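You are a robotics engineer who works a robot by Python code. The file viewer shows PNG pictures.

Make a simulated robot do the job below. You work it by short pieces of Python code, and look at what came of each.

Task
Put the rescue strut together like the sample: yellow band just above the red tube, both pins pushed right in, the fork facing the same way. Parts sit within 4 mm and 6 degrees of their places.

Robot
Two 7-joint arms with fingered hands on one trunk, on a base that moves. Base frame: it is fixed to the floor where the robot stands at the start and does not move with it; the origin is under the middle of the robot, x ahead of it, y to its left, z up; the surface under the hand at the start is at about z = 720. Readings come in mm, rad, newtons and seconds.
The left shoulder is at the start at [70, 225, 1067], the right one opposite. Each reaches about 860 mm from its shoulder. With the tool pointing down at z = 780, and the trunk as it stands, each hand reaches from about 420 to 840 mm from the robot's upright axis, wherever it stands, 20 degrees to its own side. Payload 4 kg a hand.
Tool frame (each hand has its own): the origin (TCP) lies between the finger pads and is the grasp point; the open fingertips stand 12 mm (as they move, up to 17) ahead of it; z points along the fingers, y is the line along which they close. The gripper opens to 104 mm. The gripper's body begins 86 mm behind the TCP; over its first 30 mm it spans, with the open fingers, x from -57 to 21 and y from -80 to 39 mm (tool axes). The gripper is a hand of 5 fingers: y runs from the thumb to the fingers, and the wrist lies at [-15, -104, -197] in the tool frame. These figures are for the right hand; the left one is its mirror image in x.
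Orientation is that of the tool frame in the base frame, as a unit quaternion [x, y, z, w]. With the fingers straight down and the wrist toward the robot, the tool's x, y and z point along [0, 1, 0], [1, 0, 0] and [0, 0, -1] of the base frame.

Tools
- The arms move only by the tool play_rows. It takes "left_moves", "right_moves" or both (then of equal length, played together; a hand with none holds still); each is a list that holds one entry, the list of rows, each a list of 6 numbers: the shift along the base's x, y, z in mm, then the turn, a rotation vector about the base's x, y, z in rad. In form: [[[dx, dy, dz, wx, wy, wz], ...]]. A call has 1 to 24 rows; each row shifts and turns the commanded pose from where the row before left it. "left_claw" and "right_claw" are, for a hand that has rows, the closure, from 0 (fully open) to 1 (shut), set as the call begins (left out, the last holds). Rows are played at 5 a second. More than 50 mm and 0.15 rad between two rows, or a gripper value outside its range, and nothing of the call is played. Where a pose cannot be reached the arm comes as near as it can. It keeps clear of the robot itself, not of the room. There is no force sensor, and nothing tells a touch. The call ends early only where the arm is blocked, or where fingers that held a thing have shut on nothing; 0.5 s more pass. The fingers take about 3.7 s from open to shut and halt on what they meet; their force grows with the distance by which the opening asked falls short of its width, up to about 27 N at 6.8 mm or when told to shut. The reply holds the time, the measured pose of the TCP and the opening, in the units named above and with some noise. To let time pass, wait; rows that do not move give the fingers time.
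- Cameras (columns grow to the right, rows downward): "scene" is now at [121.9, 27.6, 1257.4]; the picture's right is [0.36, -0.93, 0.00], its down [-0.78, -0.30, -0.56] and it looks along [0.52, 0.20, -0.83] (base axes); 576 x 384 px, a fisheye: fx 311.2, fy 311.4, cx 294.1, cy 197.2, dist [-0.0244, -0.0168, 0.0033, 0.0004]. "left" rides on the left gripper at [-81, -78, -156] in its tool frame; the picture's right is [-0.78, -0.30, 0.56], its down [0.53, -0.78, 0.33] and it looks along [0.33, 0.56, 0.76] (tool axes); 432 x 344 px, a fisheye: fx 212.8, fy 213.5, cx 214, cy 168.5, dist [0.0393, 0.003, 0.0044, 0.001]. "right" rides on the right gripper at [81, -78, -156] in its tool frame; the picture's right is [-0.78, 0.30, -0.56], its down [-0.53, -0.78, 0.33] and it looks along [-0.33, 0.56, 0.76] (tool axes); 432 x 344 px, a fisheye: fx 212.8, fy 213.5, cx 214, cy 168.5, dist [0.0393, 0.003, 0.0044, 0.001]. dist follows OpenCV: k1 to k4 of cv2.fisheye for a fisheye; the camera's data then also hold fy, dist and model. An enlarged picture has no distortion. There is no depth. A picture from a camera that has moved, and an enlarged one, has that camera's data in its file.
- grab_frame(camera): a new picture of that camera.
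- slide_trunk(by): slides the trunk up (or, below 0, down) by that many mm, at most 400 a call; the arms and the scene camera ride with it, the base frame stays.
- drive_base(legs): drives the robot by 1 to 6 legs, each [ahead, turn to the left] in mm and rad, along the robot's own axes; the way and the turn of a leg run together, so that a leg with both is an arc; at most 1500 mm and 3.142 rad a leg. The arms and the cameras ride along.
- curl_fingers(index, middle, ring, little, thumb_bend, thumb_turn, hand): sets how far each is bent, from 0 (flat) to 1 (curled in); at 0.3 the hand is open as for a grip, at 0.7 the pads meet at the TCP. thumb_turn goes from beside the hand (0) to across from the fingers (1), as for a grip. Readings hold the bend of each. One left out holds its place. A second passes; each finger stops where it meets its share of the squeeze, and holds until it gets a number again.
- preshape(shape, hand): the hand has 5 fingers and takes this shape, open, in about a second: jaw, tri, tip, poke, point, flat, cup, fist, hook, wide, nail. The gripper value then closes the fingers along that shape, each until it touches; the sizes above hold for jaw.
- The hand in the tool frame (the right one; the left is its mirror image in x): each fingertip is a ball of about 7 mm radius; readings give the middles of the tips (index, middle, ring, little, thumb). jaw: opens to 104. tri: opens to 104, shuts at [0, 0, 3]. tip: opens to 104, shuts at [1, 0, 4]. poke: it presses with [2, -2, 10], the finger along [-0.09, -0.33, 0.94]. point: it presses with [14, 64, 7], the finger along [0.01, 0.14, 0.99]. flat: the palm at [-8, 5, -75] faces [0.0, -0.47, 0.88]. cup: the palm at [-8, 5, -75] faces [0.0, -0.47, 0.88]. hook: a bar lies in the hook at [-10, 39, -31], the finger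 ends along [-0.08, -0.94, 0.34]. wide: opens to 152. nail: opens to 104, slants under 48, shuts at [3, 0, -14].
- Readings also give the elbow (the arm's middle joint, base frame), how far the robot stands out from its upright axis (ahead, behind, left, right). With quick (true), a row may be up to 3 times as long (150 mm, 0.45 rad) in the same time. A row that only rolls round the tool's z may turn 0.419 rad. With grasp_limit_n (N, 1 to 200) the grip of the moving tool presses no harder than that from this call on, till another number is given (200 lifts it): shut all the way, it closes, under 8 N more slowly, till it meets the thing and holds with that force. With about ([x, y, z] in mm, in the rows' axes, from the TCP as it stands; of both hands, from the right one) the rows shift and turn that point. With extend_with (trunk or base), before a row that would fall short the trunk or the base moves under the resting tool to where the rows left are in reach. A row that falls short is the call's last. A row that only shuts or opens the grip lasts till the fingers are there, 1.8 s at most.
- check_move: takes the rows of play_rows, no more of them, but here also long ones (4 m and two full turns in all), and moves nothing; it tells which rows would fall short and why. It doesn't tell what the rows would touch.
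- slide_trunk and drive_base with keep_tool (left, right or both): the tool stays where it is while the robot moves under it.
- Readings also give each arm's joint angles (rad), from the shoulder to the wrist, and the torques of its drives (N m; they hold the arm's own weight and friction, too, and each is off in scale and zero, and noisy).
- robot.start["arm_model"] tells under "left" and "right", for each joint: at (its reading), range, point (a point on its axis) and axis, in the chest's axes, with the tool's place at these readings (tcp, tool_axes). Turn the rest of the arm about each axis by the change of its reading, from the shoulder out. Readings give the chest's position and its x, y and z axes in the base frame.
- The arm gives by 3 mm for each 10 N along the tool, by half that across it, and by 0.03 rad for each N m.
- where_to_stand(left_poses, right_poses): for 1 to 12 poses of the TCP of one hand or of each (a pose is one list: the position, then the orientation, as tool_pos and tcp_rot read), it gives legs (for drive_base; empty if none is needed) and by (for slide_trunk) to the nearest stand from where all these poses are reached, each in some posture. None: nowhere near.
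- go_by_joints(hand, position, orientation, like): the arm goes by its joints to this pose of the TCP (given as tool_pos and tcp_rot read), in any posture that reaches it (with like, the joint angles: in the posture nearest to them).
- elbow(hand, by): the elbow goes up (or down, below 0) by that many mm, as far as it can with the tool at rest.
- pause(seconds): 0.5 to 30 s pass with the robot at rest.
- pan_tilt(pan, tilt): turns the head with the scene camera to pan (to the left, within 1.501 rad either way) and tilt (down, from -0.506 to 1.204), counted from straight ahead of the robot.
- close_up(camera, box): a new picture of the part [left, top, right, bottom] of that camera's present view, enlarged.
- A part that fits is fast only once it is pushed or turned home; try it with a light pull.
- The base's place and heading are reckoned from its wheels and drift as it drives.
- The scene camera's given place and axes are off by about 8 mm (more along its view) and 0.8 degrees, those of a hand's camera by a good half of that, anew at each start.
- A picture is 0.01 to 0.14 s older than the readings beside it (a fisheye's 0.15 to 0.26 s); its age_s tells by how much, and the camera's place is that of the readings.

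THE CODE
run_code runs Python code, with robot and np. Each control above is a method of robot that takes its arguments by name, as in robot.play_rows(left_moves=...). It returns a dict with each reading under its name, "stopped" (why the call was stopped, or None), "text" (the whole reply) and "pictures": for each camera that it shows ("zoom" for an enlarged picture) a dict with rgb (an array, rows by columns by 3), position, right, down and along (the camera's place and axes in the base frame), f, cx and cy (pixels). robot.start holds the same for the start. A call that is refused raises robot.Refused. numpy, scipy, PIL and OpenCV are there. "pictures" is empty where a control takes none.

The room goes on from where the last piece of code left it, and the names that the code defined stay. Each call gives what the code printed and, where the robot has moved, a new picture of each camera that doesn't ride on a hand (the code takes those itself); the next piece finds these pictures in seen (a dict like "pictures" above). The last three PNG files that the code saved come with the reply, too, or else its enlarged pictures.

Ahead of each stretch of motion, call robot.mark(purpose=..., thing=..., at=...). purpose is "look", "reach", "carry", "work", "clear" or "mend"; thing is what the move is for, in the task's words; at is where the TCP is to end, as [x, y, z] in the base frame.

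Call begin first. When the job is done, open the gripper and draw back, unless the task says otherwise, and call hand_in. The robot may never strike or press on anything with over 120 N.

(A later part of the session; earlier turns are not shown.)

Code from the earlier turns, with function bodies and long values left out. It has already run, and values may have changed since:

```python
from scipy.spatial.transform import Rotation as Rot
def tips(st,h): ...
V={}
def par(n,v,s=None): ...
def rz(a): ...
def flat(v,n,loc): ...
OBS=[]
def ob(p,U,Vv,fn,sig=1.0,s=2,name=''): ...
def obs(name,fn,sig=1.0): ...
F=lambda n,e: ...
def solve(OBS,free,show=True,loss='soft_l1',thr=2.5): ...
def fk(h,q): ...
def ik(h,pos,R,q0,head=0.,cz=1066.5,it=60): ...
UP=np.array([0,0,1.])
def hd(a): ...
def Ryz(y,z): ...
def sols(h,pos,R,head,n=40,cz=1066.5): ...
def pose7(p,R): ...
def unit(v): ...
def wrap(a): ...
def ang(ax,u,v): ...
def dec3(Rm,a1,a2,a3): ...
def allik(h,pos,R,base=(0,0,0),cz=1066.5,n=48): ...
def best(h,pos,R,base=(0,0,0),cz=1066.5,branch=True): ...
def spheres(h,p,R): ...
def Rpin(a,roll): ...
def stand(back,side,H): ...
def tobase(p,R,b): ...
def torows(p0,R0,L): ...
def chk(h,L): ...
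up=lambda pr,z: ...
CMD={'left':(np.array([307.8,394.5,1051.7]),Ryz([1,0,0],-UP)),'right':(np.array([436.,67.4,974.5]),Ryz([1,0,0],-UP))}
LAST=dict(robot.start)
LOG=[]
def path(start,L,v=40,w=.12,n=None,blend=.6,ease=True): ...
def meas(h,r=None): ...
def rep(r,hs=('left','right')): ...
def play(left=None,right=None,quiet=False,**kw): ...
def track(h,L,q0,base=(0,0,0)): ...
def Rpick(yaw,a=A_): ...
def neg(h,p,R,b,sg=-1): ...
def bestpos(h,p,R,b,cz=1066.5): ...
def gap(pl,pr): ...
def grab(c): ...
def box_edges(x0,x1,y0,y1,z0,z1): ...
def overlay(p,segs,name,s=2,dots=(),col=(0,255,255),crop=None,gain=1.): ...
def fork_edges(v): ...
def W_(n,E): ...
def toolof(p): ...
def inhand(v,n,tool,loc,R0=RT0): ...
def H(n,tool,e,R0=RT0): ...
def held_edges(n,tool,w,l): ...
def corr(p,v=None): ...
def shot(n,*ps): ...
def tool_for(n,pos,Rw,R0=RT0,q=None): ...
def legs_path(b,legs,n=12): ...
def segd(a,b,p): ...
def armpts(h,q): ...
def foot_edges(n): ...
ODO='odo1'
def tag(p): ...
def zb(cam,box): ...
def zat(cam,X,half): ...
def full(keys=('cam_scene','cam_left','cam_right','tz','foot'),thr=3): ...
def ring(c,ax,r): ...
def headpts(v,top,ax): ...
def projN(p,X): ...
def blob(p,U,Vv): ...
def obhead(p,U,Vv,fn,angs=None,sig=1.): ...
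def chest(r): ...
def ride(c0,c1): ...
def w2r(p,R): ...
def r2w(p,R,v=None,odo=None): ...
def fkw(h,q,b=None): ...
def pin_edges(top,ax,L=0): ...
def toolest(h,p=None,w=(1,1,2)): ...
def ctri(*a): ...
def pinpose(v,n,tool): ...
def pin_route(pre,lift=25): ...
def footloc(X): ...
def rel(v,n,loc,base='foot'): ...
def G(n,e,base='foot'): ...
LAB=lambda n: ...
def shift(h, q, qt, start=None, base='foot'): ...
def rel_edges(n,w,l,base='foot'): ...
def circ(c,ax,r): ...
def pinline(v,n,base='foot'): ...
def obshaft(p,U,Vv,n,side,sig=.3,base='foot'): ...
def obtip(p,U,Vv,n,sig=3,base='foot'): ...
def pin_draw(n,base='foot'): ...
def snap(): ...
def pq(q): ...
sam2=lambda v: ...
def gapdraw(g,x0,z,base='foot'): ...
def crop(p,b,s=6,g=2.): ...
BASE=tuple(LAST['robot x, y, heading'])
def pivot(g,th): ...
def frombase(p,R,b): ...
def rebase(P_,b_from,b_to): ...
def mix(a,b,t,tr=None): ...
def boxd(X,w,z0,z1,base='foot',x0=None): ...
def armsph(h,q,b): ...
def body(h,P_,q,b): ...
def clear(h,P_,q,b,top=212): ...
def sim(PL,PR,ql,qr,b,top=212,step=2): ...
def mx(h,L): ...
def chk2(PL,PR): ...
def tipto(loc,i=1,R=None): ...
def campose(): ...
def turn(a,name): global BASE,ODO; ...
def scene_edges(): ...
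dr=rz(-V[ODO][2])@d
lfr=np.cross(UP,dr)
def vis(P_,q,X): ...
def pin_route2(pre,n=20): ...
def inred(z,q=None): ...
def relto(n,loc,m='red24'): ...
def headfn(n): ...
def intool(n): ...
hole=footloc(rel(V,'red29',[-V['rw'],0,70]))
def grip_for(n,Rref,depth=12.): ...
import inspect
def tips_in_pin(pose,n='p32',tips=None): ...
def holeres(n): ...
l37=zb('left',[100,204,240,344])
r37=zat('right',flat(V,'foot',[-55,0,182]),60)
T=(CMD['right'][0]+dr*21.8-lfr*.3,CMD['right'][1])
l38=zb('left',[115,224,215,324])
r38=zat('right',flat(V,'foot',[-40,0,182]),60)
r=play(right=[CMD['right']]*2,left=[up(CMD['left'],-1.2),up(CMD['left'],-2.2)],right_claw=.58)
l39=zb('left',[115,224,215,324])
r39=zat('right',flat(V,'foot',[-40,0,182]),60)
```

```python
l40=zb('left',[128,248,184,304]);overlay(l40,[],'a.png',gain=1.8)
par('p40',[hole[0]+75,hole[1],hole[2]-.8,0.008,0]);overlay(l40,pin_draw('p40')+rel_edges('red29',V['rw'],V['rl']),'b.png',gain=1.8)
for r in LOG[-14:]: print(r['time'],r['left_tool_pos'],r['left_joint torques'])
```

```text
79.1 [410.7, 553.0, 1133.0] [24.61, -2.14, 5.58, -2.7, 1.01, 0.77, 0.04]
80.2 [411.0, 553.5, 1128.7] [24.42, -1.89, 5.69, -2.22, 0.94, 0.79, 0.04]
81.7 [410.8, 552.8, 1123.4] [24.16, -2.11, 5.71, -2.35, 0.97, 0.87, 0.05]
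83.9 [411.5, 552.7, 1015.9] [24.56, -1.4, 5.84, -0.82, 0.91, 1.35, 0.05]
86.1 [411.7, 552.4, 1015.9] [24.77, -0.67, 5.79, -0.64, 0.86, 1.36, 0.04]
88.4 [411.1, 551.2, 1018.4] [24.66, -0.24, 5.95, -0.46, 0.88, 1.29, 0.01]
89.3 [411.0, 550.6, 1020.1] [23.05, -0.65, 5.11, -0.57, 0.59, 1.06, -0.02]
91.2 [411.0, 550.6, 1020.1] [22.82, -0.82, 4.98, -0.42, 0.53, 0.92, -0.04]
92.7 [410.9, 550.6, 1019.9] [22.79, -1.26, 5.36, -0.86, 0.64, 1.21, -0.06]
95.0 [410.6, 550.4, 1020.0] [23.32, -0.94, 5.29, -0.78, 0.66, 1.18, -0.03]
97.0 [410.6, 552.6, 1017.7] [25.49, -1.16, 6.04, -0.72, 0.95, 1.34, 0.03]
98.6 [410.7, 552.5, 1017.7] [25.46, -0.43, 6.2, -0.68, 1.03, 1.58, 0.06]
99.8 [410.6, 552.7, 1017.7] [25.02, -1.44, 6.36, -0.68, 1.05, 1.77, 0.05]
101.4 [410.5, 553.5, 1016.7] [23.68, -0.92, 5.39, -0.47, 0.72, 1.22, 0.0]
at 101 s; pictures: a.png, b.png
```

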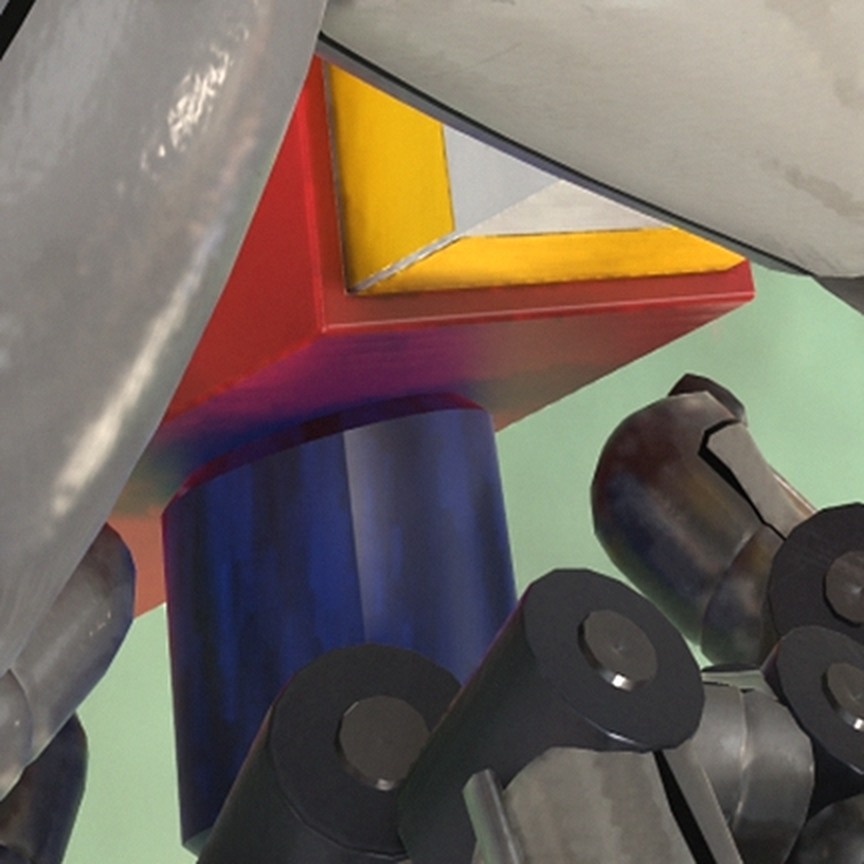

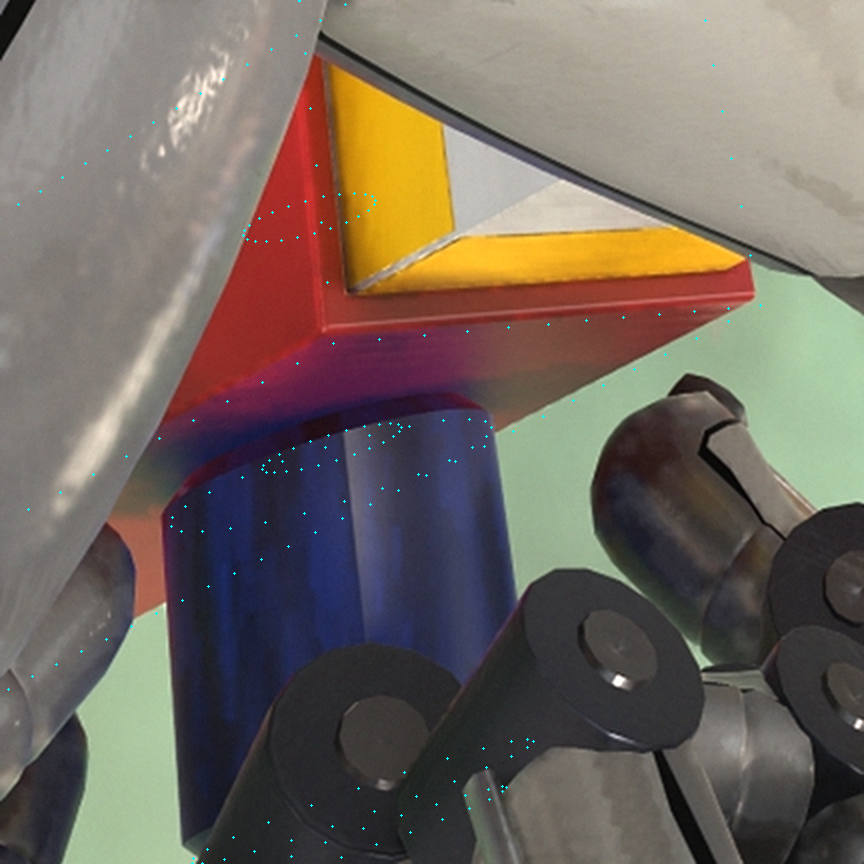

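```python
print(V['fork'],V['fti'],V['foot'],LAST['right_joint angles'])
fy=V['fork'][2]
Xf=flat(V,'fork',[0,0,44]);Xp=flat(V,'foot',[0,0,336])
for nm,(y1,y2) in dict(face=(fy-np.pi/2,V['foot'][2]),face2=(fy+np.pi/2,V['foot'][2]),side=(fy,V['foot'][2]+np.pi/2),side2=(fy,V['foot'][2]-np.pi/2),side3=(fy+np.pi,V['foot'][2]-np.pi/2)).items():
    for c in (-45,-20,0,20,30,40,50):
        a=bestpos('right',*w2r(Xf,Rpick(y1,np.radians(c))),BASE);b=bestpos('right',*w2r(Xp,Rpick(y2,np.radians(c))),BASE)
        print(nm,c,a[0],a[1],'|',b[0],b[1],b[2])
s41=zat('scene',flat(V,'fork',[0,0,35]),32);overlay(s41,W_('fork',fork_edges(V)),'a.png')
```

```text
[736.561  92.208   0.496] 29.718101153663874 [414.111 548.975   0.217] [1.991, 0.136, -2.073, 1.847, -2.381, 0.935, -2.899]
face -45 -1 None | -1 None None
face -20 -1 None | 0.18 [ 1.94 -0.22 -1.57  0.8  -1.99  1.8  -2.14] [ 255.  278. 1182.]
face 0 -1 None | 0.43 [ 2.    0.03 -1.62  1.15 -1.8   1.56 -1.82] [ 295.  206. 1202.]
face 20 0.69 [ 1.48  0.7  -1.88  0.84 -2.14  1.1  -1.08] | 0.65 [ 1.95  0.25 -1.57  1.42 -1.83  1.32 -1.57] [ 327.  141. 1185.]
face 30 0.58 [ 1.5   0.79 -1.94  1.03 -2.28  1.   -0.8 ] | 0.75 [ 1.93  0.35 -1.58  1.54 -1.87  1.17 -1.44] [ 336.  110. 1177.]
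face 40 0.41 [ 1.54  0.84 -2.08  1.15 -2.45  0.9  -0.47] | 0.84 [ 1.85  0.44 -1.54  1.64 -1.97  1.05 -1.31] [ 347.   85. 1152.]
face 50 0.21 [ 1.6   0.83 -2.3   1.22 -2.65  0.82 -0.06] | 0.8 [ 1.87  0.51 -1.64  1.72 -2.05  0.84 -1.12] [ 347.   60. 1153.]
face2 -45 -1 None | -1 None None
face2 -20 -1 None | 0.18 [ 1.94 -0.22 -1.57  0.8  -1.99  1.8  -2.14] [ 255.  278. 1182.]
face2 0 -1 None | 0.43 [ 2.    0.03 -1.62  1.15 -1.8   1.56 -1.82] [ 295.  206. 1202.]
face2 20 -1 None | 0.65 [ 1.95  0.25 -1.57  1.42 -1.83  1.32 -1.57] [ 327.  141. 1185.]
face2 30 -1 None | 0.75 [ 1.93  0.35 -1.58  1.54 -1.87  1.17 -1.44] [ 336.  110. 1177.]
face2 40 -1 None | 0.84 [ 1.85  0.44 -1.54  1.64 -1.97  1.05 -1.31] [ 347.   85. 1152.]
face2 50 -1 None | 0.8 [ 1.87  0.51 -1.64  1.72 -2.05  0.84 -1.12] [ 347.   60. 1153.]
side -45 0.42 [ 1.55  0.71 -2.11  1.02 -2.44  0.8  -2.49] | -0.1 [ 2.41  0.17 -2.24  1.62 -1.59  0.42 -3.1 ] [ 252.  129. 1302.]
side -20 0.04 [ 1.65  0.74 -2.27  0.86 -1.57  0.51 -2.97] | -1.0 [ 1.94  0.27 -1.57  1.26  1.8  -1.05 -0.42] [ 330.  137. 1182.]
side 0 -1.0 [ 1.34  0.74 -1.42  0.5   1.74 -0.81 -0.41] | -1.0 [ 1.91  0.14 -1.58  0.87  2.16 -1.27 -0.6 ] [ 320.  179. 1175.]
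side 20 -1 None | -1 None None
side 30 -1 None | -1 None None
side 40 -1 None | -1 None None
side 50 -1 None | -1 None None
side2 -45 0.42 [ 1.55  0.71 -2.11  1.02 -2.44  0.8  -2.49] | -1 None None
side2 -20 0.04 [ 1.65  0.74 -2.27  0.86 -1.57  0.51 -2.97] | -1 None None
side2 0 -1.0 [ 1.34  0.74 -1.42  0.5   1.74 -0.81 -0.41] | -1 None None
side2 20 -1 None | -1 None None
side2 30 -1 None | -0.06 [ 1.96 -0.46 -1.82  0.47 -1.81  2.06 -0.49] [ 198.  331. 1171.]
side2 40 -1 None | 0.01 [ 2.02 -0.39 -1.92  0.74 -1.74  2.   -0.24] [ 211.  314. 1190.]
side2 50 -1 None | 0.03 [ 2.04 -0.37 -1.97  0.9  -1.78  1.97 -0.05] [ 214.  308. 1197.]
side3 -45 -1 None | -1 None None
side3 -20 -1 None | -1 None None
side3 0 -1 None | -1 None None
side3 20 -1 None | -1 None None
side3 30 -1 None | -0.06 [ 1.96 -0.46 -1.82  0.47 -1.81  2.06 -0.49] [ 198.  331. 1171.]
side3 40 -1 None | 0.01 [ 2.02 -0.39 -1.92  0.74 -1.74  2.   -0.24] [ 211.  314. 1190.]
side3 50 -1 None | 0.03 [ 2.04 -0.37 -1.97  0.9  -1.78  1.97 -0.05] [ 214.  308. 1197.]
at 101 s; pictures: a.png
```

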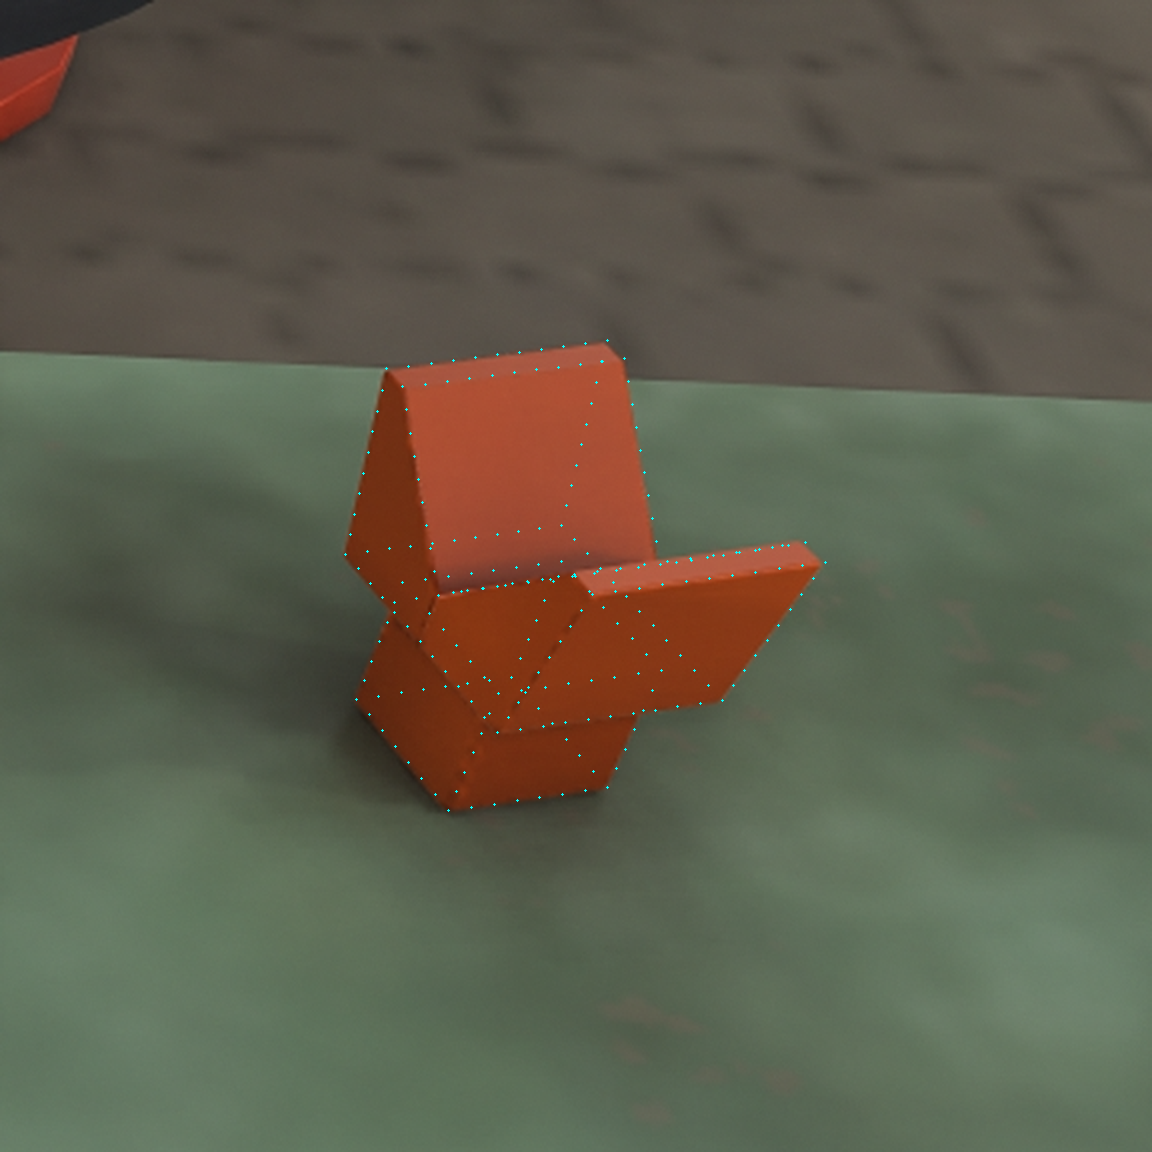

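```python
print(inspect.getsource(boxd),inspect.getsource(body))
cF=np.radians(27)
def forkgrip(n='fork'): return w2r(flat(V,n,[-17.5,0,42.6]),Rpick(V[n][2]-np.pi/2,cF))
gF=forkgrip();preF=(gF[0]-gF[1][:,2]*62,gF[1])
qr=np.array(LAST['right_joint angles']);ql=np.array(LAST['left_joint angles'])
W1=(CMD['right'][0]-dr*58,CMD['right'][1])
q1=track('right',path(CMD['right'],[W1]),qr,BASE)[-1][0]
mg,qF,el=bestpos('right',*preF,BASE);print(q1,qF,mg)
Ws=[W1]
for s in np.linspace(0,1,9)[1:-1]:
    p,R=fkw('right',q1+(qF-q1)*s);Ws.append((p-dr*25*np.sin(np.pi*min(1,s*1.6)),R))
Ws.append(preF)
P=path(CMD['right'],Ws,v=44,w=.135,blend=.5);print(len(P),mx('right',P))
tr=track('right',P,qr,BASE);a,ra=body('left',CMD['left'],ql,BASE)
for i,(pp,t) in enumerate(zip(P,tr)):
    S,r_=body('right',pp,t[0],BASE);g=(np.linalg.norm(a[:,None]-S[None],axis=2)-ra[:,None]-r_[None]).min()
    Sw=S+[V[ODO][0],V[ODO][1],0]
    print(i,footloc(r2w(*pp)[0]).round(),clear('right',pp,t[0],BASE,322),'pin',round(min(np.linalg.norm(x-flat(V,'foot',[-42,0,182]))-18-k for x,k in zip(Sw,r_))),'gap',round(g),t[0].round(2),round(t[1],3))
print(robot.check_move(right_moves=[torows(*CMD['right'],P[:24])])['text'])
```

```text
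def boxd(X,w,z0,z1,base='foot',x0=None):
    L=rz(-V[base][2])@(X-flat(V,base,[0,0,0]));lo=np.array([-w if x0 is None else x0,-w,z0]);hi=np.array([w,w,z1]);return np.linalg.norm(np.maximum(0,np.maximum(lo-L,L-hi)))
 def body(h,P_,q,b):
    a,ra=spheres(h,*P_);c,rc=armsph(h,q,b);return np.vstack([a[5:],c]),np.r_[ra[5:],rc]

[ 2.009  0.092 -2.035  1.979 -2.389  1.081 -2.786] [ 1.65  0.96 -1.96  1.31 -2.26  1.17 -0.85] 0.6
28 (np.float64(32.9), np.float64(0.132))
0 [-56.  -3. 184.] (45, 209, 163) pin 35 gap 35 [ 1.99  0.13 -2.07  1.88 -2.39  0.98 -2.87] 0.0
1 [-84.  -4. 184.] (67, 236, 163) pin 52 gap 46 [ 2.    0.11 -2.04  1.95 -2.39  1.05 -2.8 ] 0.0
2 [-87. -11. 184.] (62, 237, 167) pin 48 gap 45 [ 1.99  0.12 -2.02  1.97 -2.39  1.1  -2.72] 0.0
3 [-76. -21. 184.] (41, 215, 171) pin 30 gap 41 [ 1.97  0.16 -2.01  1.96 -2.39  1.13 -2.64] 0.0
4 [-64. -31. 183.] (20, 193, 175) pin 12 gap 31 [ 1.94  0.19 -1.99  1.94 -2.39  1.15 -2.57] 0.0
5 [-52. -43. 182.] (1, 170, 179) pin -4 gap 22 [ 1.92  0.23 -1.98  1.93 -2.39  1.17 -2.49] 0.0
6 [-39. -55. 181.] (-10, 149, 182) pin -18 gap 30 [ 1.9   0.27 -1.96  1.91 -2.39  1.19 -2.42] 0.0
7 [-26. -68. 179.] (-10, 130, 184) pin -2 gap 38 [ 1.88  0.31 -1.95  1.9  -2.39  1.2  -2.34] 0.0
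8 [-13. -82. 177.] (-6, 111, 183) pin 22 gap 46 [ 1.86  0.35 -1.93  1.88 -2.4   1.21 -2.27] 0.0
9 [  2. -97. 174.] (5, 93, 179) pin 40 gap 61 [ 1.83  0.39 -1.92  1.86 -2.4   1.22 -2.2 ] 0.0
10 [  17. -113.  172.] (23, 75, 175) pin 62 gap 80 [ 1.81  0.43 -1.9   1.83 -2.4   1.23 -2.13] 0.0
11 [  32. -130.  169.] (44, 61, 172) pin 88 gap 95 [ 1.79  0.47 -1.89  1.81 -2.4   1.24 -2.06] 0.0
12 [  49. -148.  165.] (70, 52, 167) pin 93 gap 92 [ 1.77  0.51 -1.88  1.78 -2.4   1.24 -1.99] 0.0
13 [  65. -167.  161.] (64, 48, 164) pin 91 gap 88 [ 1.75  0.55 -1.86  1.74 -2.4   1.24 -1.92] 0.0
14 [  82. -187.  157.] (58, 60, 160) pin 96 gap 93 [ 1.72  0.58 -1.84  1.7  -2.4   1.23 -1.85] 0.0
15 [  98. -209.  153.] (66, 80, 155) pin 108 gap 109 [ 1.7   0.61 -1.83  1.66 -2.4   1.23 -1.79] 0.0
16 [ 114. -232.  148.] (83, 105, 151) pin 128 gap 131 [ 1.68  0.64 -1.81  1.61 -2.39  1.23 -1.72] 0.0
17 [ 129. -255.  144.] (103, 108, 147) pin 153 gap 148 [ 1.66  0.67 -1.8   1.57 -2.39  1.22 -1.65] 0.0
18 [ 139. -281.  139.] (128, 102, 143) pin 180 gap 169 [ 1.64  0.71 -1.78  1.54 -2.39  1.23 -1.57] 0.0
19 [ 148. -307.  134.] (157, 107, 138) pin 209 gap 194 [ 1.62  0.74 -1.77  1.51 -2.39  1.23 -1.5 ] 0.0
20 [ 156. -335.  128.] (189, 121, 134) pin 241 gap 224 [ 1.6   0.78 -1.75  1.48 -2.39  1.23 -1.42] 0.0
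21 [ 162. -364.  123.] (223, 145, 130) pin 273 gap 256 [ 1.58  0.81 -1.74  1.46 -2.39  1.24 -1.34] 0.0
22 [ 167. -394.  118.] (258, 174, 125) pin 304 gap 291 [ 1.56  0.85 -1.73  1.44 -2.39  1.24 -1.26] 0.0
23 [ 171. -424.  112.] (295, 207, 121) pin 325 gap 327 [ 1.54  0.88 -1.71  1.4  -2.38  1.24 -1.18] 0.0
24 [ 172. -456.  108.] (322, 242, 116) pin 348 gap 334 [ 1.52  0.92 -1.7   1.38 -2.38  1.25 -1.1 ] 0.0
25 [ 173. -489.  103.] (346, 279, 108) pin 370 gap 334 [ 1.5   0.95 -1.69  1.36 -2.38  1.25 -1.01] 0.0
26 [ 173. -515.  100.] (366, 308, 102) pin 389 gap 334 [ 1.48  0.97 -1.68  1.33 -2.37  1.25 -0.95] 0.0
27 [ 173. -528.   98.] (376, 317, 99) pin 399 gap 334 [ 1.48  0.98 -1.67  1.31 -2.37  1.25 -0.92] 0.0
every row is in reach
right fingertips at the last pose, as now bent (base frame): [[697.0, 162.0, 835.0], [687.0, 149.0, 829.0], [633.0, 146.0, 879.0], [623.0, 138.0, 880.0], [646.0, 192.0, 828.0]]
at 101 s; pictures: scene
```

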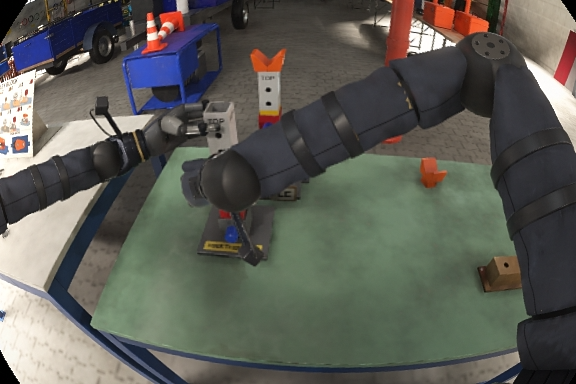

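```python
def fl(loc): return w2r(flat(V,'foot',loc),np.eye(3))[0]
locs=[[-118,-45,186],[-115,-105,186],[-95,-175,182],[-55,-250,174],[0,-325,162],[60,-398,146],[120,-467,125]]
W1=(CMD['right'][0]-dr*62,CMD['right'][1])
Ws=[W1]+[(fl(l),fkw('right',q1+(qF-q1)*s)[1]) for l,s in zip(locs,np.linspace(0,1,9)[1:-1])]+[preF]
P=path(CMD['right'],Ws,v=30,w=.145,blend=.5);print(len(P),mx('right',P))
def simR(P,qr,top=322,step=1):
    tr=track('right',P,qr,BASE);a,ra=body('left',CMD['left'],ql,BASE)
    for i,(pp,t) in list(enumerate(zip(P,tr)))[::-step][::-1]:
        S,r_=body('right',pp,t[0],BASE);g=(np.linalg.norm(a[:,None]-S[None],axis=2)-ra[:,None]-r_[None]).min()
        Sw=S+[V[ODO][0],V[ODO][1],0]
        print(i,footloc(r2w(*pp)[0]).round(),clear('right',pp,t[0],BASE,top),'pin',round(min(np.linalg.norm(x-flat(V,'foot',[-42,0,182]))-18-k for x,k in zip(Sw,r_))),'gap',round(g),t[0].round(2),round(t[1],3),'tips',footloc(r2w(pp[0]+pp[1]@[-9,48,4],pp[1])[0]).round(),footloc(r2w(pp[0]+pp[1]@[0,-48,4],pp[1])[0]).round())
simR(P,qr)
print(robot.check_move(right_moves=[torows(*CMD['right'],P[::-2][::-1])])['text'])
```

```text
28 (np.float64(29.4), np.float64(0.142))
0 [-51.  -3. 184.] (41, 204, 163) pin 32 gap 31 [ 1.99  0.13 -2.07  1.87 -2.38  0.96 -2.88] 0.0 tips [-46.  44. 173.] [-45. -49. 198.]
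1 [-75.  -3. 184.] (60, 227, 163) pin 47 gap 43 [ 2.    0.11 -2.05  1.93 -2.39  1.02 -2.83] 0.0 tips [-69.  44. 173.] [-69. -49. 198.]
2 [-98.  -7. 184.] (79, 251, 164) pin 61 gap 54 [ 2.    0.1  -2.03  1.99 -2.39  1.1  -2.76] 0.0 tips [-92.  41. 174.] [-93. -53. 197.]
3 [-108.  -19.  185.] (78, 252, 169) pin 58 gap 56 [ 1.99  0.12 -2.    2.03 -2.39  1.17 -2.65] 0.0 tips [-97.  29. 178.] [-107.  -66.  195.]
4 [-113.  -33.  185.] (73, 245, 175) pin 52 gap 60 [ 1.98  0.15 -1.97  2.07 -2.39  1.24 -2.53] 0.0 tips [-98.  14. 182.] [-117.  -80.  192.]
5 [-117.  -48.  186.] (69, 238, 180) pin 48 gap 61 [ 1.96  0.19 -1.95  2.11 -2.38  1.31 -2.41] 0.0 tips [-97.  -4. 185.] [-126.  -96.  189.]
6 [-117.  -68.  186.] (62, 229, 185) pin 46 gap 66 [ 1.95  0.24 -1.93  2.15 -2.38  1.36 -2.3 ] 0.0 tips [-92. -26. 188.] [-131. -114.  185.]
7 [-116.  -88.  186.] (59, 221, 190) pin 49 gap 80 [ 1.93  0.3  -1.92  2.19 -2.38  1.41 -2.2 ] 0.0 tips [-86. -50. 190.] [-135. -132.  182.]
8 [-113. -110.  186.] (65, 213, 192) pin 59 gap 102 [ 1.92  0.36 -1.9   2.23 -2.38  1.45 -2.1 ] 0.0 tips [-79. -75. 191.] [-137. -151.  179.]
9 [-107. -133.  184.] (77, 203, 189) pin 72 gap 119 [ 1.9   0.44 -1.9   2.26 -2.39  1.48 -2.  ] 0.0 tips [ -69. -103.  192.] [-136. -171.  176.]
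10 [-100. -157.  183.] (91, 197, 187) pin 91 gap 132 [ 1.88  0.52 -1.89  2.29 -2.4   1.5  -1.92] 0.0 tips [ -59. -132.  191.] [-133. -191.  172.]
11 [ -91. -182.  181.] (111, 194, 184) pin 116 gap 151 [ 1.87  0.61 -1.89  2.3  -2.4   1.51 -1.84] 0.0 tips [ -47. -162.  190.] [-128. -210.  169.]
12 [ -78. -207.  179.] (136, 191, 181) pin 145 gap 175 [ 1.85  0.7  -1.88  2.31 -2.41  1.51 -1.78] 0.0 tips [ -32. -194.  188.] [-118. -230.  165.]
13 [ -64. -233.  176.] (161, 191, 178) pin 177 gap 204 [ 1.84  0.78 -1.88  2.3  -2.42  1.5  -1.72] 0.0 tips [ -16. -226.  185.] [-107. -250.  161.]
14 [ -49. -258.  173.] (190, 196, 175) pin 206 gap 207 [ 1.82  0.86 -1.87  2.28 -2.43  1.48 -1.67] 0.0 tips [  -1. -257.  182.] [ -93. -269.  158.]
15 [ -32. -281.  169.] (186, 205, 171) pin 206 gap 207 [ 1.8   0.93 -1.87  2.24 -2.43  1.46 -1.62] 0.0 tips [  16. -286.  178.] [ -77. -287.  154.]
16 [ -15. -305.  165.] (185, 219, 168) pin 211 gap 213 [ 1.79  0.99 -1.86  2.2  -2.43  1.43 -1.57] 0.0 tips [  33. -315.  173.] [ -60. -304.  150.]
17 [   3. -328.  161.] (191, 239, 164) pin 220 gap 224 [ 1.77  1.03 -1.86  2.15 -2.43  1.4  -1.52] 0.0 tips [  49. -344.  168.] [ -42. -321.  147.]
18 [  21. -351.  156.] (202, 238, 160) pin 234 gap 240 [ 1.75  1.07 -1.85  2.09 -2.43  1.38 -1.46] 0.0 tips [  65. -372.  162.] [ -23. -338.  142.]
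19 [  40. -373.  151.] (219, 229, 156) pin 252 gap 260 [ 1.73  1.09 -1.84  2.02 -2.42  1.36 -1.41] 0.0 tips [  81. -399.  156.] [  -3. -355.  138.]
20 [  58. -395.  146.] (241, 226, 152) pin 275 gap 285 [ 1.71  1.1  -1.83  1.95 -2.41  1.34 -1.35] 0.0 tips [  96. -426.  149.] [  18. -372.  134.]
21 [  77. -417.  140.] (264, 228, 147) pin 299 gap 308 [ 1.69  1.1  -1.82  1.87 -2.41  1.32 -1.28] 0.0 tips [ 111. -452.  142.] [  40. -389.  129.]
22 [  95. -439.  134.] (289, 237, 141) pin 326 gap 330 [ 1.66  1.1  -1.82  1.78 -2.4   1.3  -1.21] 0.0 tips [ 125. -478.  134.] [  62. -406.  124.]
23 [ 114. -460.  127.] (316, 252, 135) pin 355 gap 334 [ 1.64  1.08 -1.81  1.68 -2.38  1.28 -1.15] 0.0 tips [ 140. -502.  125.] [  85. -423.  118.]
24 [ 133. -482.  118.] (346, 271, 127) pin 370 gap 334 [ 1.61  1.06 -1.8   1.58 -2.37  1.26 -1.07] 0.0 tips [ 153. -526.  115.] [ 108. -441.  111.]
25 [ 151. -503.  109.] (361, 293, 115) pin 382 gap 334 [ 1.58  1.03 -1.79  1.47 -2.36  1.25 -0.98] 0.0 tips [ 165. -549.  104.] [ 132. -459.  103.]
26 [ 165. -520.  102.] (371, 314, 104) pin 393 gap 334 [ 1.55  1.   -1.77  1.36 -2.35  1.23 -0.92] 0.0 tips [ 175. -567.   95.] [ 152. -474.   97.]
27 [ 173. -528.   98.] (376, 317, 99) pin 399 gap 334 [ 1.54  0.98 -1.77  1.31 -2.33  1.23 -0.9 ] 0.0 tips [ 180. -576.   90.] [ 161. -481.   94.]
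every row is in reach
right fingertips at the last pose, as now bent (base frame): [[715.0, 51.0, 819.0], [700.0, 44.0, 811.0], [647.0, 54.0, 859.0], [634.0, 50.0, 858.0], [679.0, 99.0, 816.0]]
at 101 s; pictures: scene
```

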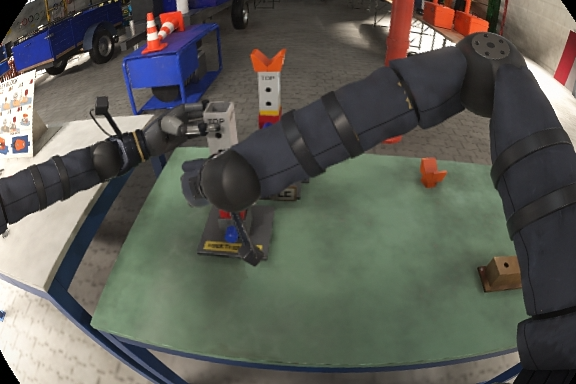

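```python
locs=[[-118,-45,186],[-112,-105,186],[-84,-172,182],[-42,-243,174],[10,-317,162],[65,-392,146],[121,-463,125]]
Ws=[W1]+[(fl(l),fkw('right',q1+(qF-q1)*s)[1]) for l,s in zip(locs,np.linspace(0,1,9)[1:-1])]+[preF]
P=path(CMD['right'],Ws,v=30,w=.145,blend=.5);print(len(P),mx('right',P))
robot.mark(purpose='clear',thing='upper pin',at=[float(x) for x in P[3][0]])
r=play(right=P[:4])
if not r['stopped']:
    robot.mark(purpose='reach',thing='fork',at=[float(x) for x in gF[0]])
    r=play(right=P[4:],right_claw=.25)
    print(r['right_fingertips'])
    r42=zat('right',flat(V,'fork',[0,0,40]),60);overlay(r42,W_('fork',fork_edges(V)),'a.png',gain=1.2)
    s42=zat('scene',flat(V,'foot',[0,0,170]),90);overlay(s42,[],'b.png',gain=1.1)
    l42=zb('left',[115,244,215,344]);overlay(l42,[],'c.png',gain=1.4)
```

```text
28 (np.float64(29.3), np.float64(0.142))
right t 102.7 pos [306.7 508.9 907.2] err [-1.7  0.5  1.7] [0.    0.003 0.003] open 42.3 q [ 2.    0.12 -2.    2.04 -2.38  1.17 -2.65]
right t 108.0 pos [690.7  70.  818.5] err [-1.6 -1.5 -0.1] [-0.005 -0.    -0.002] open 79.7 q [ 1.53  0.99 -1.75  1.33 -2.35  1.24 -0.9 ]
[[9.2, 45.8, 3.6], [-9.2, 45.6, 4.5], [-25.3, -6.7, -55.2], [-36.3, -8.1, -62.4], [-0.1, -46.6, 2.1]]
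at 108 s; pictures: scene, a.png, b.png, c.png
```

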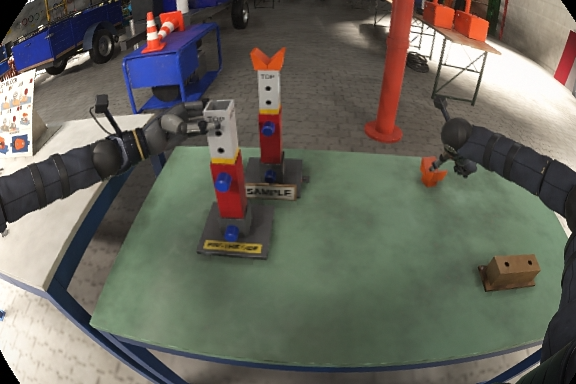

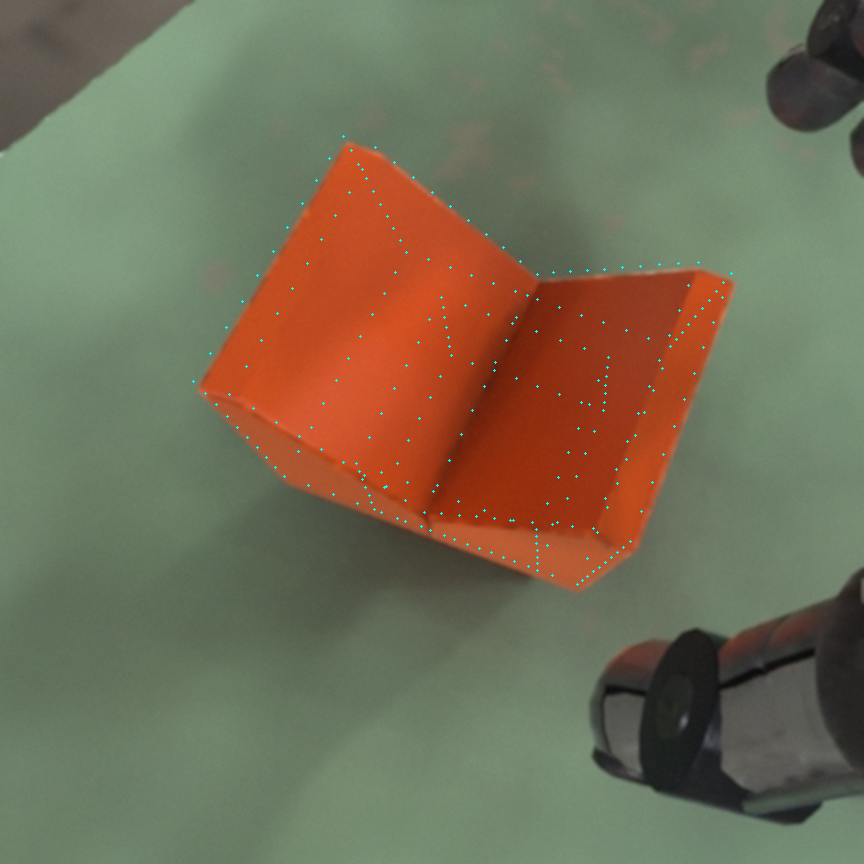

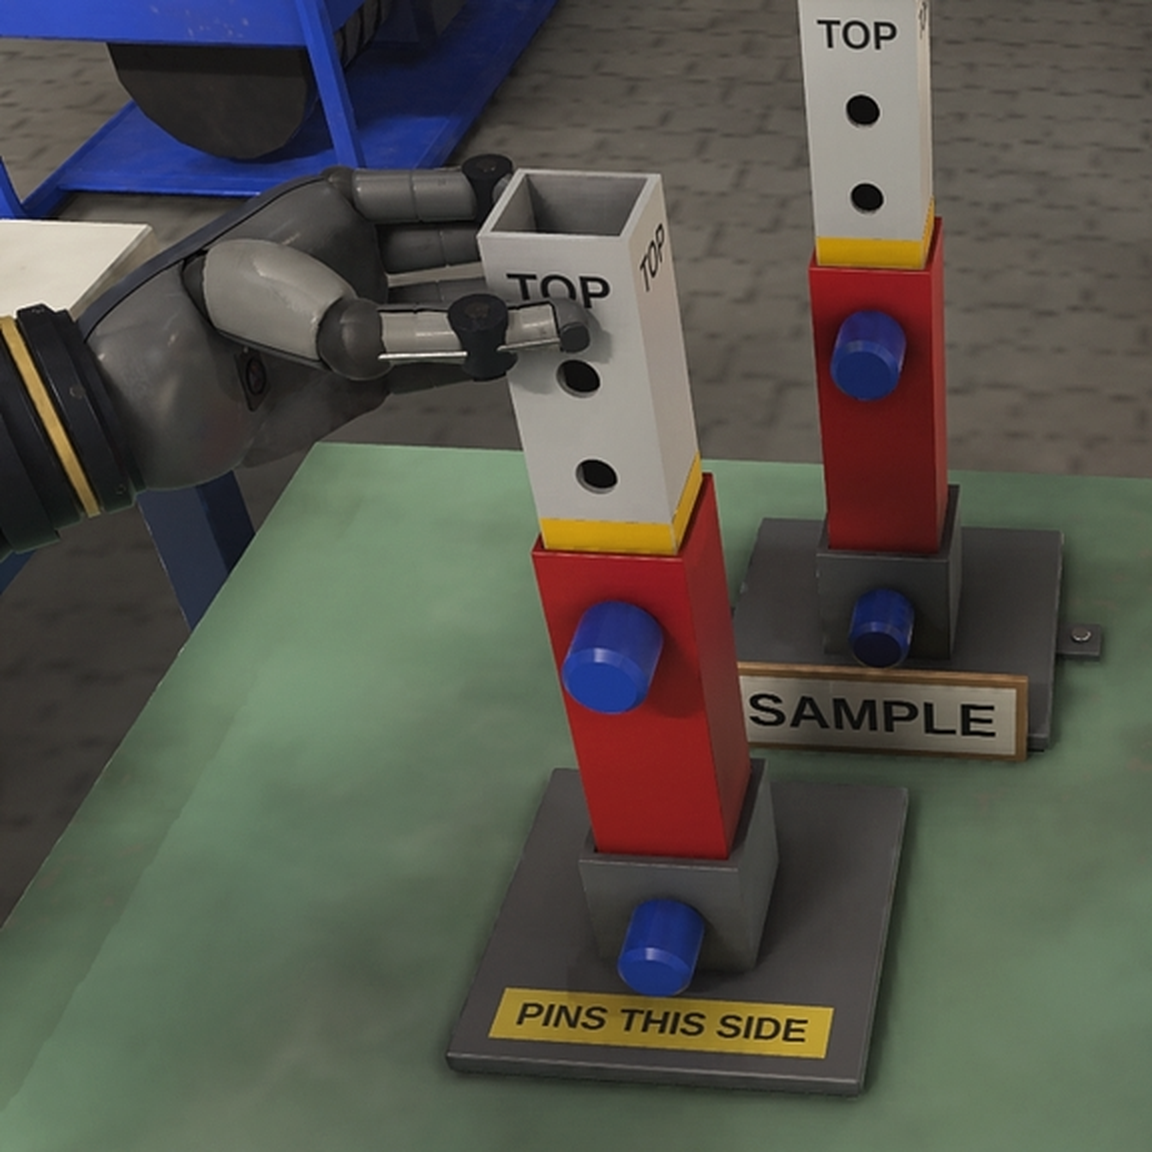

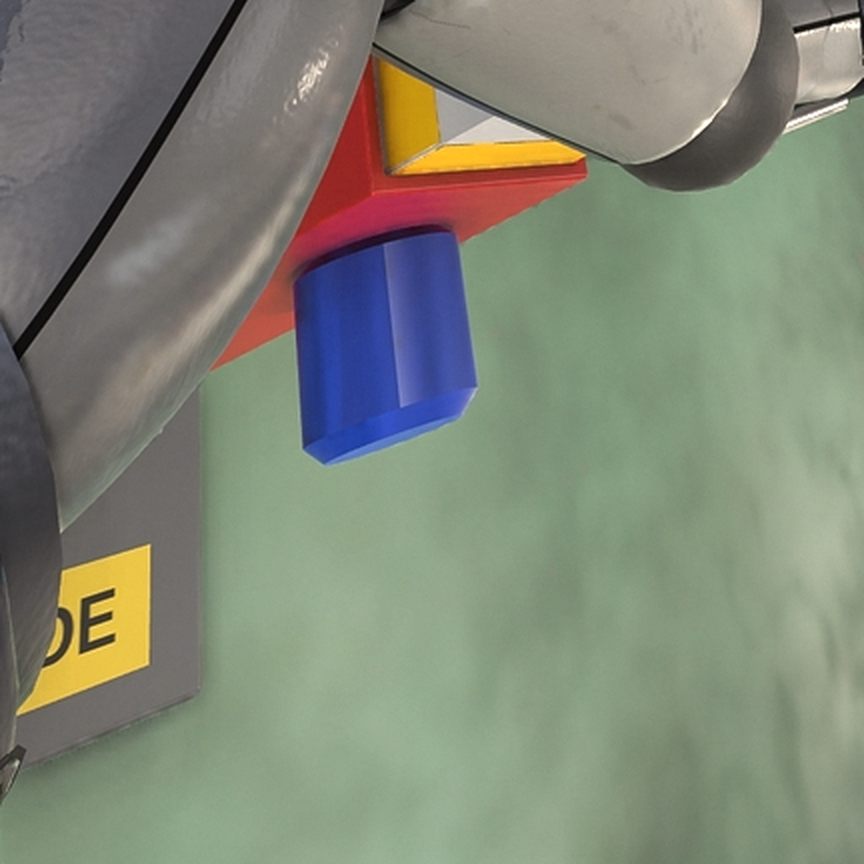

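```python
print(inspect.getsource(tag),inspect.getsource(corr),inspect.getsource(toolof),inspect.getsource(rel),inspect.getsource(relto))
par('fk42',np.zeros(6),[5,5,2,.003,.003,.05])
n0=len(OBS)
for e,(U,W) in {'[ft,fd,fh1]':(198,389),'[ft,-fd,fh1]':(348,142),'[fti,-fd,fh1]':(381,153),'[0,-fd,fhv]':(539,281),'[-fti,-fd,fh1]':(697,269),'[-ft,-fd,fh1]':(734,282),'[-ft,fd,fh1]':(637,549),'[-fw,fd,fh0]':(578,592),'[fw,fd,fh0]':(286,482),'[0,fd,fhv]':(428,516)}.items(): ob(r42,U,W,G('fk42',e,'fork'),2,name=e)
O42=OBS[n0:]
solve(O42,['fk42'])
t42=toolof(r42);print(t42[0]-CMD['right'][0],Rot.from_matrix(t42[1]@CMD['right'][1].T).as_rotvec())
for i in range(5):
    t=toolof(grab('right'));print(t[0]-CMD['right'][0],Rot.from_matrix(t[1]@CMD['right'][1].T).as_rotvec())
```

```text
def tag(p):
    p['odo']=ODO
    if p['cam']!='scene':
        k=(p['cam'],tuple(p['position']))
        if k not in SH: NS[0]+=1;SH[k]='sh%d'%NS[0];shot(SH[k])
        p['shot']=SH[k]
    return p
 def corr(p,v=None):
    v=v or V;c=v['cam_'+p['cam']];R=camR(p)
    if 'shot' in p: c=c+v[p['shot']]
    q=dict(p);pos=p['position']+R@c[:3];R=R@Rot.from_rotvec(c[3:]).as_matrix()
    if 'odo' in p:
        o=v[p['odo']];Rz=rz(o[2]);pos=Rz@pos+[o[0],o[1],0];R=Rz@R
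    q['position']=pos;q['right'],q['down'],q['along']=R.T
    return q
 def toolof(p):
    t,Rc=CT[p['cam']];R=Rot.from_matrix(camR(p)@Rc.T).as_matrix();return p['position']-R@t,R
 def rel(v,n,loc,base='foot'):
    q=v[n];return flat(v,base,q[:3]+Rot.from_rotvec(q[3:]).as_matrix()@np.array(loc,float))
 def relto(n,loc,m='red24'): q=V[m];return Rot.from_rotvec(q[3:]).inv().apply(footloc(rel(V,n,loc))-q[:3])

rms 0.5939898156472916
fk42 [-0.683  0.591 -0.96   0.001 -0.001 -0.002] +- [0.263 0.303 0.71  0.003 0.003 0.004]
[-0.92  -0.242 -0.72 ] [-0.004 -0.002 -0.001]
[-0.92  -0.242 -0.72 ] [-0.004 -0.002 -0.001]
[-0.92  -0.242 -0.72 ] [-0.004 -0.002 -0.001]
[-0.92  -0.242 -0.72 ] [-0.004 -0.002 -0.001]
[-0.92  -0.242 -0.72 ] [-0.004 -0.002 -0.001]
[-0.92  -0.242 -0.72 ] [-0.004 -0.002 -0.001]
at 108 s; pictures: none, as the robot has not moved
```

```python
gF=w2r(rel(V,'fk42',[-17.5,0,42.8],'fork'),Rpick(V['fork'][2]-np.pi/2,cF));gF=(gF[0]+[.5,.1,.5],gF[1])
robot.mark(purpose='reach',thing='fork',at=[float(x) for x in gF[0]])
r=play(right=path(CMD['right'],[gF],n=5))
r43=zat('right',flat(V,'fork',[-5,0,42]),75);overlay(r43,[(rel(V,'fk42',a,'fork'),rel(V,'fk42',b,'fork')) for a,b in fork_edges(V)],'a.png',gain=1.2)
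s43=zat('scene',flat(V,'fork',[0,0,35]),32);overlay(s43,W_('fork',fork_edges(V)),'b.png')
Tw=r2w(*toolof(r43))
for t in ([8.6,31,4.2],[-9.1,31,4.2],[.3,-31,2.7]): print(rz(-V['fork'][2])@(Tw[0]+Tw[1]@t-rel(V,'fk42',[0,0,0],'fork')))
```

```text
right t 109.3 pos [714.5  84.1 761.5] err [-2.1 -1.1 -1.6] [-0.003 -0.002  0.001] open 79.7 q [ 1.43  0.86 -1.78  1.12 -2.35  1.11 -0.87]
[ -9.052 -32.204  41.658]
[-24.806 -32.284  33.591]
[-17.26   29.764  38.86 ]
at 109 s; pictures: scene, a.png, b.png
```

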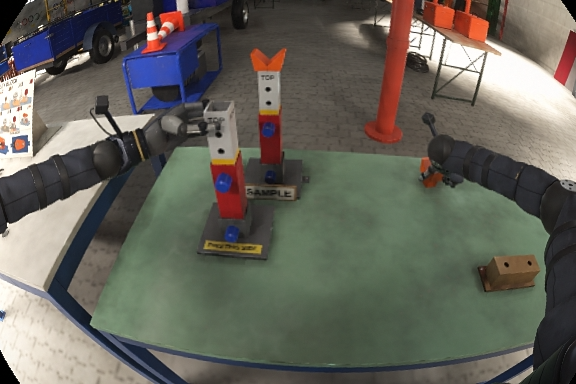

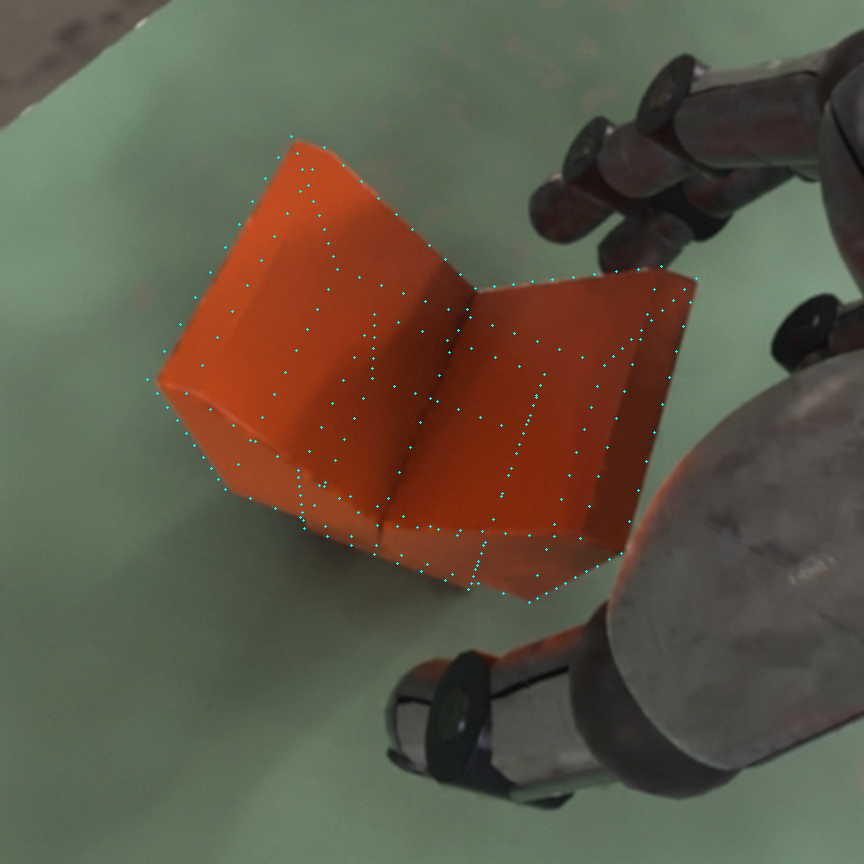

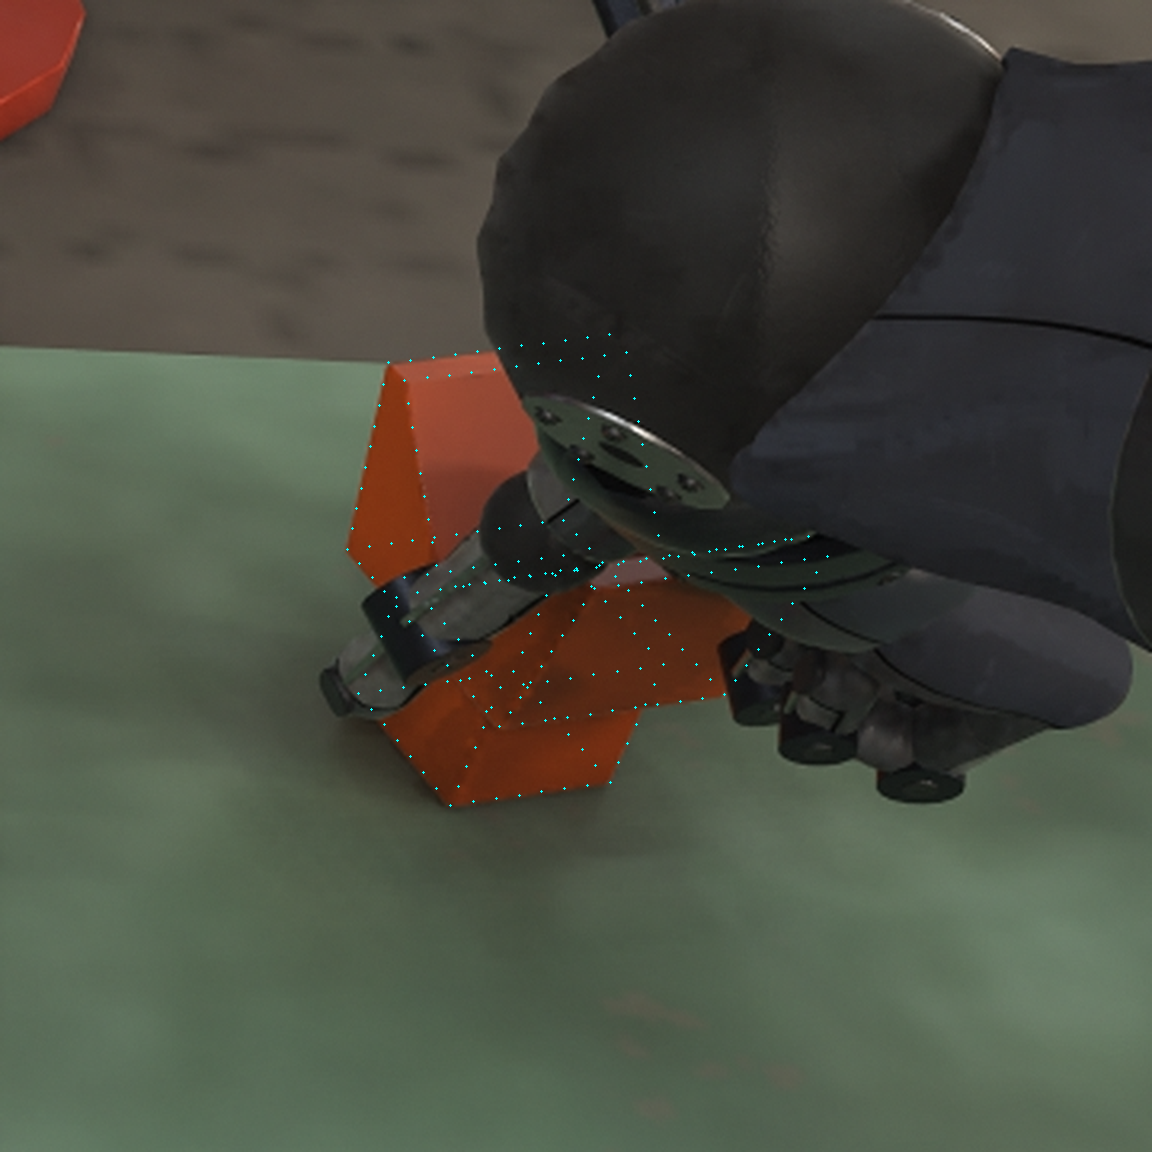

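```python
T=(CMD['right'][0]+rz(V['fork'][2])@[.7,1.,1.8],CMD['right'][1])
r=play(right=[T]*4,right_claw=.61)
print(r['right_fingertips'])
r44=zat('right',flat(V,'fork',[-5,0,42]),75);overlay(r44,[(rel(V,'fk42',a,'fork'),rel(V,'fk42',b,'fork')) for a,b in fork_edges(V)],'a.png',gain=1.2)
```

```text
right t 110.6 pos [716.7  87.4 763.3] err [-0.   1.  -1.6] [-0.003 -0.002  0.001] open 42.8 q [ 1.44  0.86 -1.78  1.12 -2.35  1.11 -0.87]
[[8.1, 27.6, 2.9], [-9.4, 26.2, 3.4], [-25.2, -6.9, -59.3], [-36.2, -7.7, -64.7], [-0.1, -29.8, 3.2]]
at 111 s; pictures: scene, a.png
```

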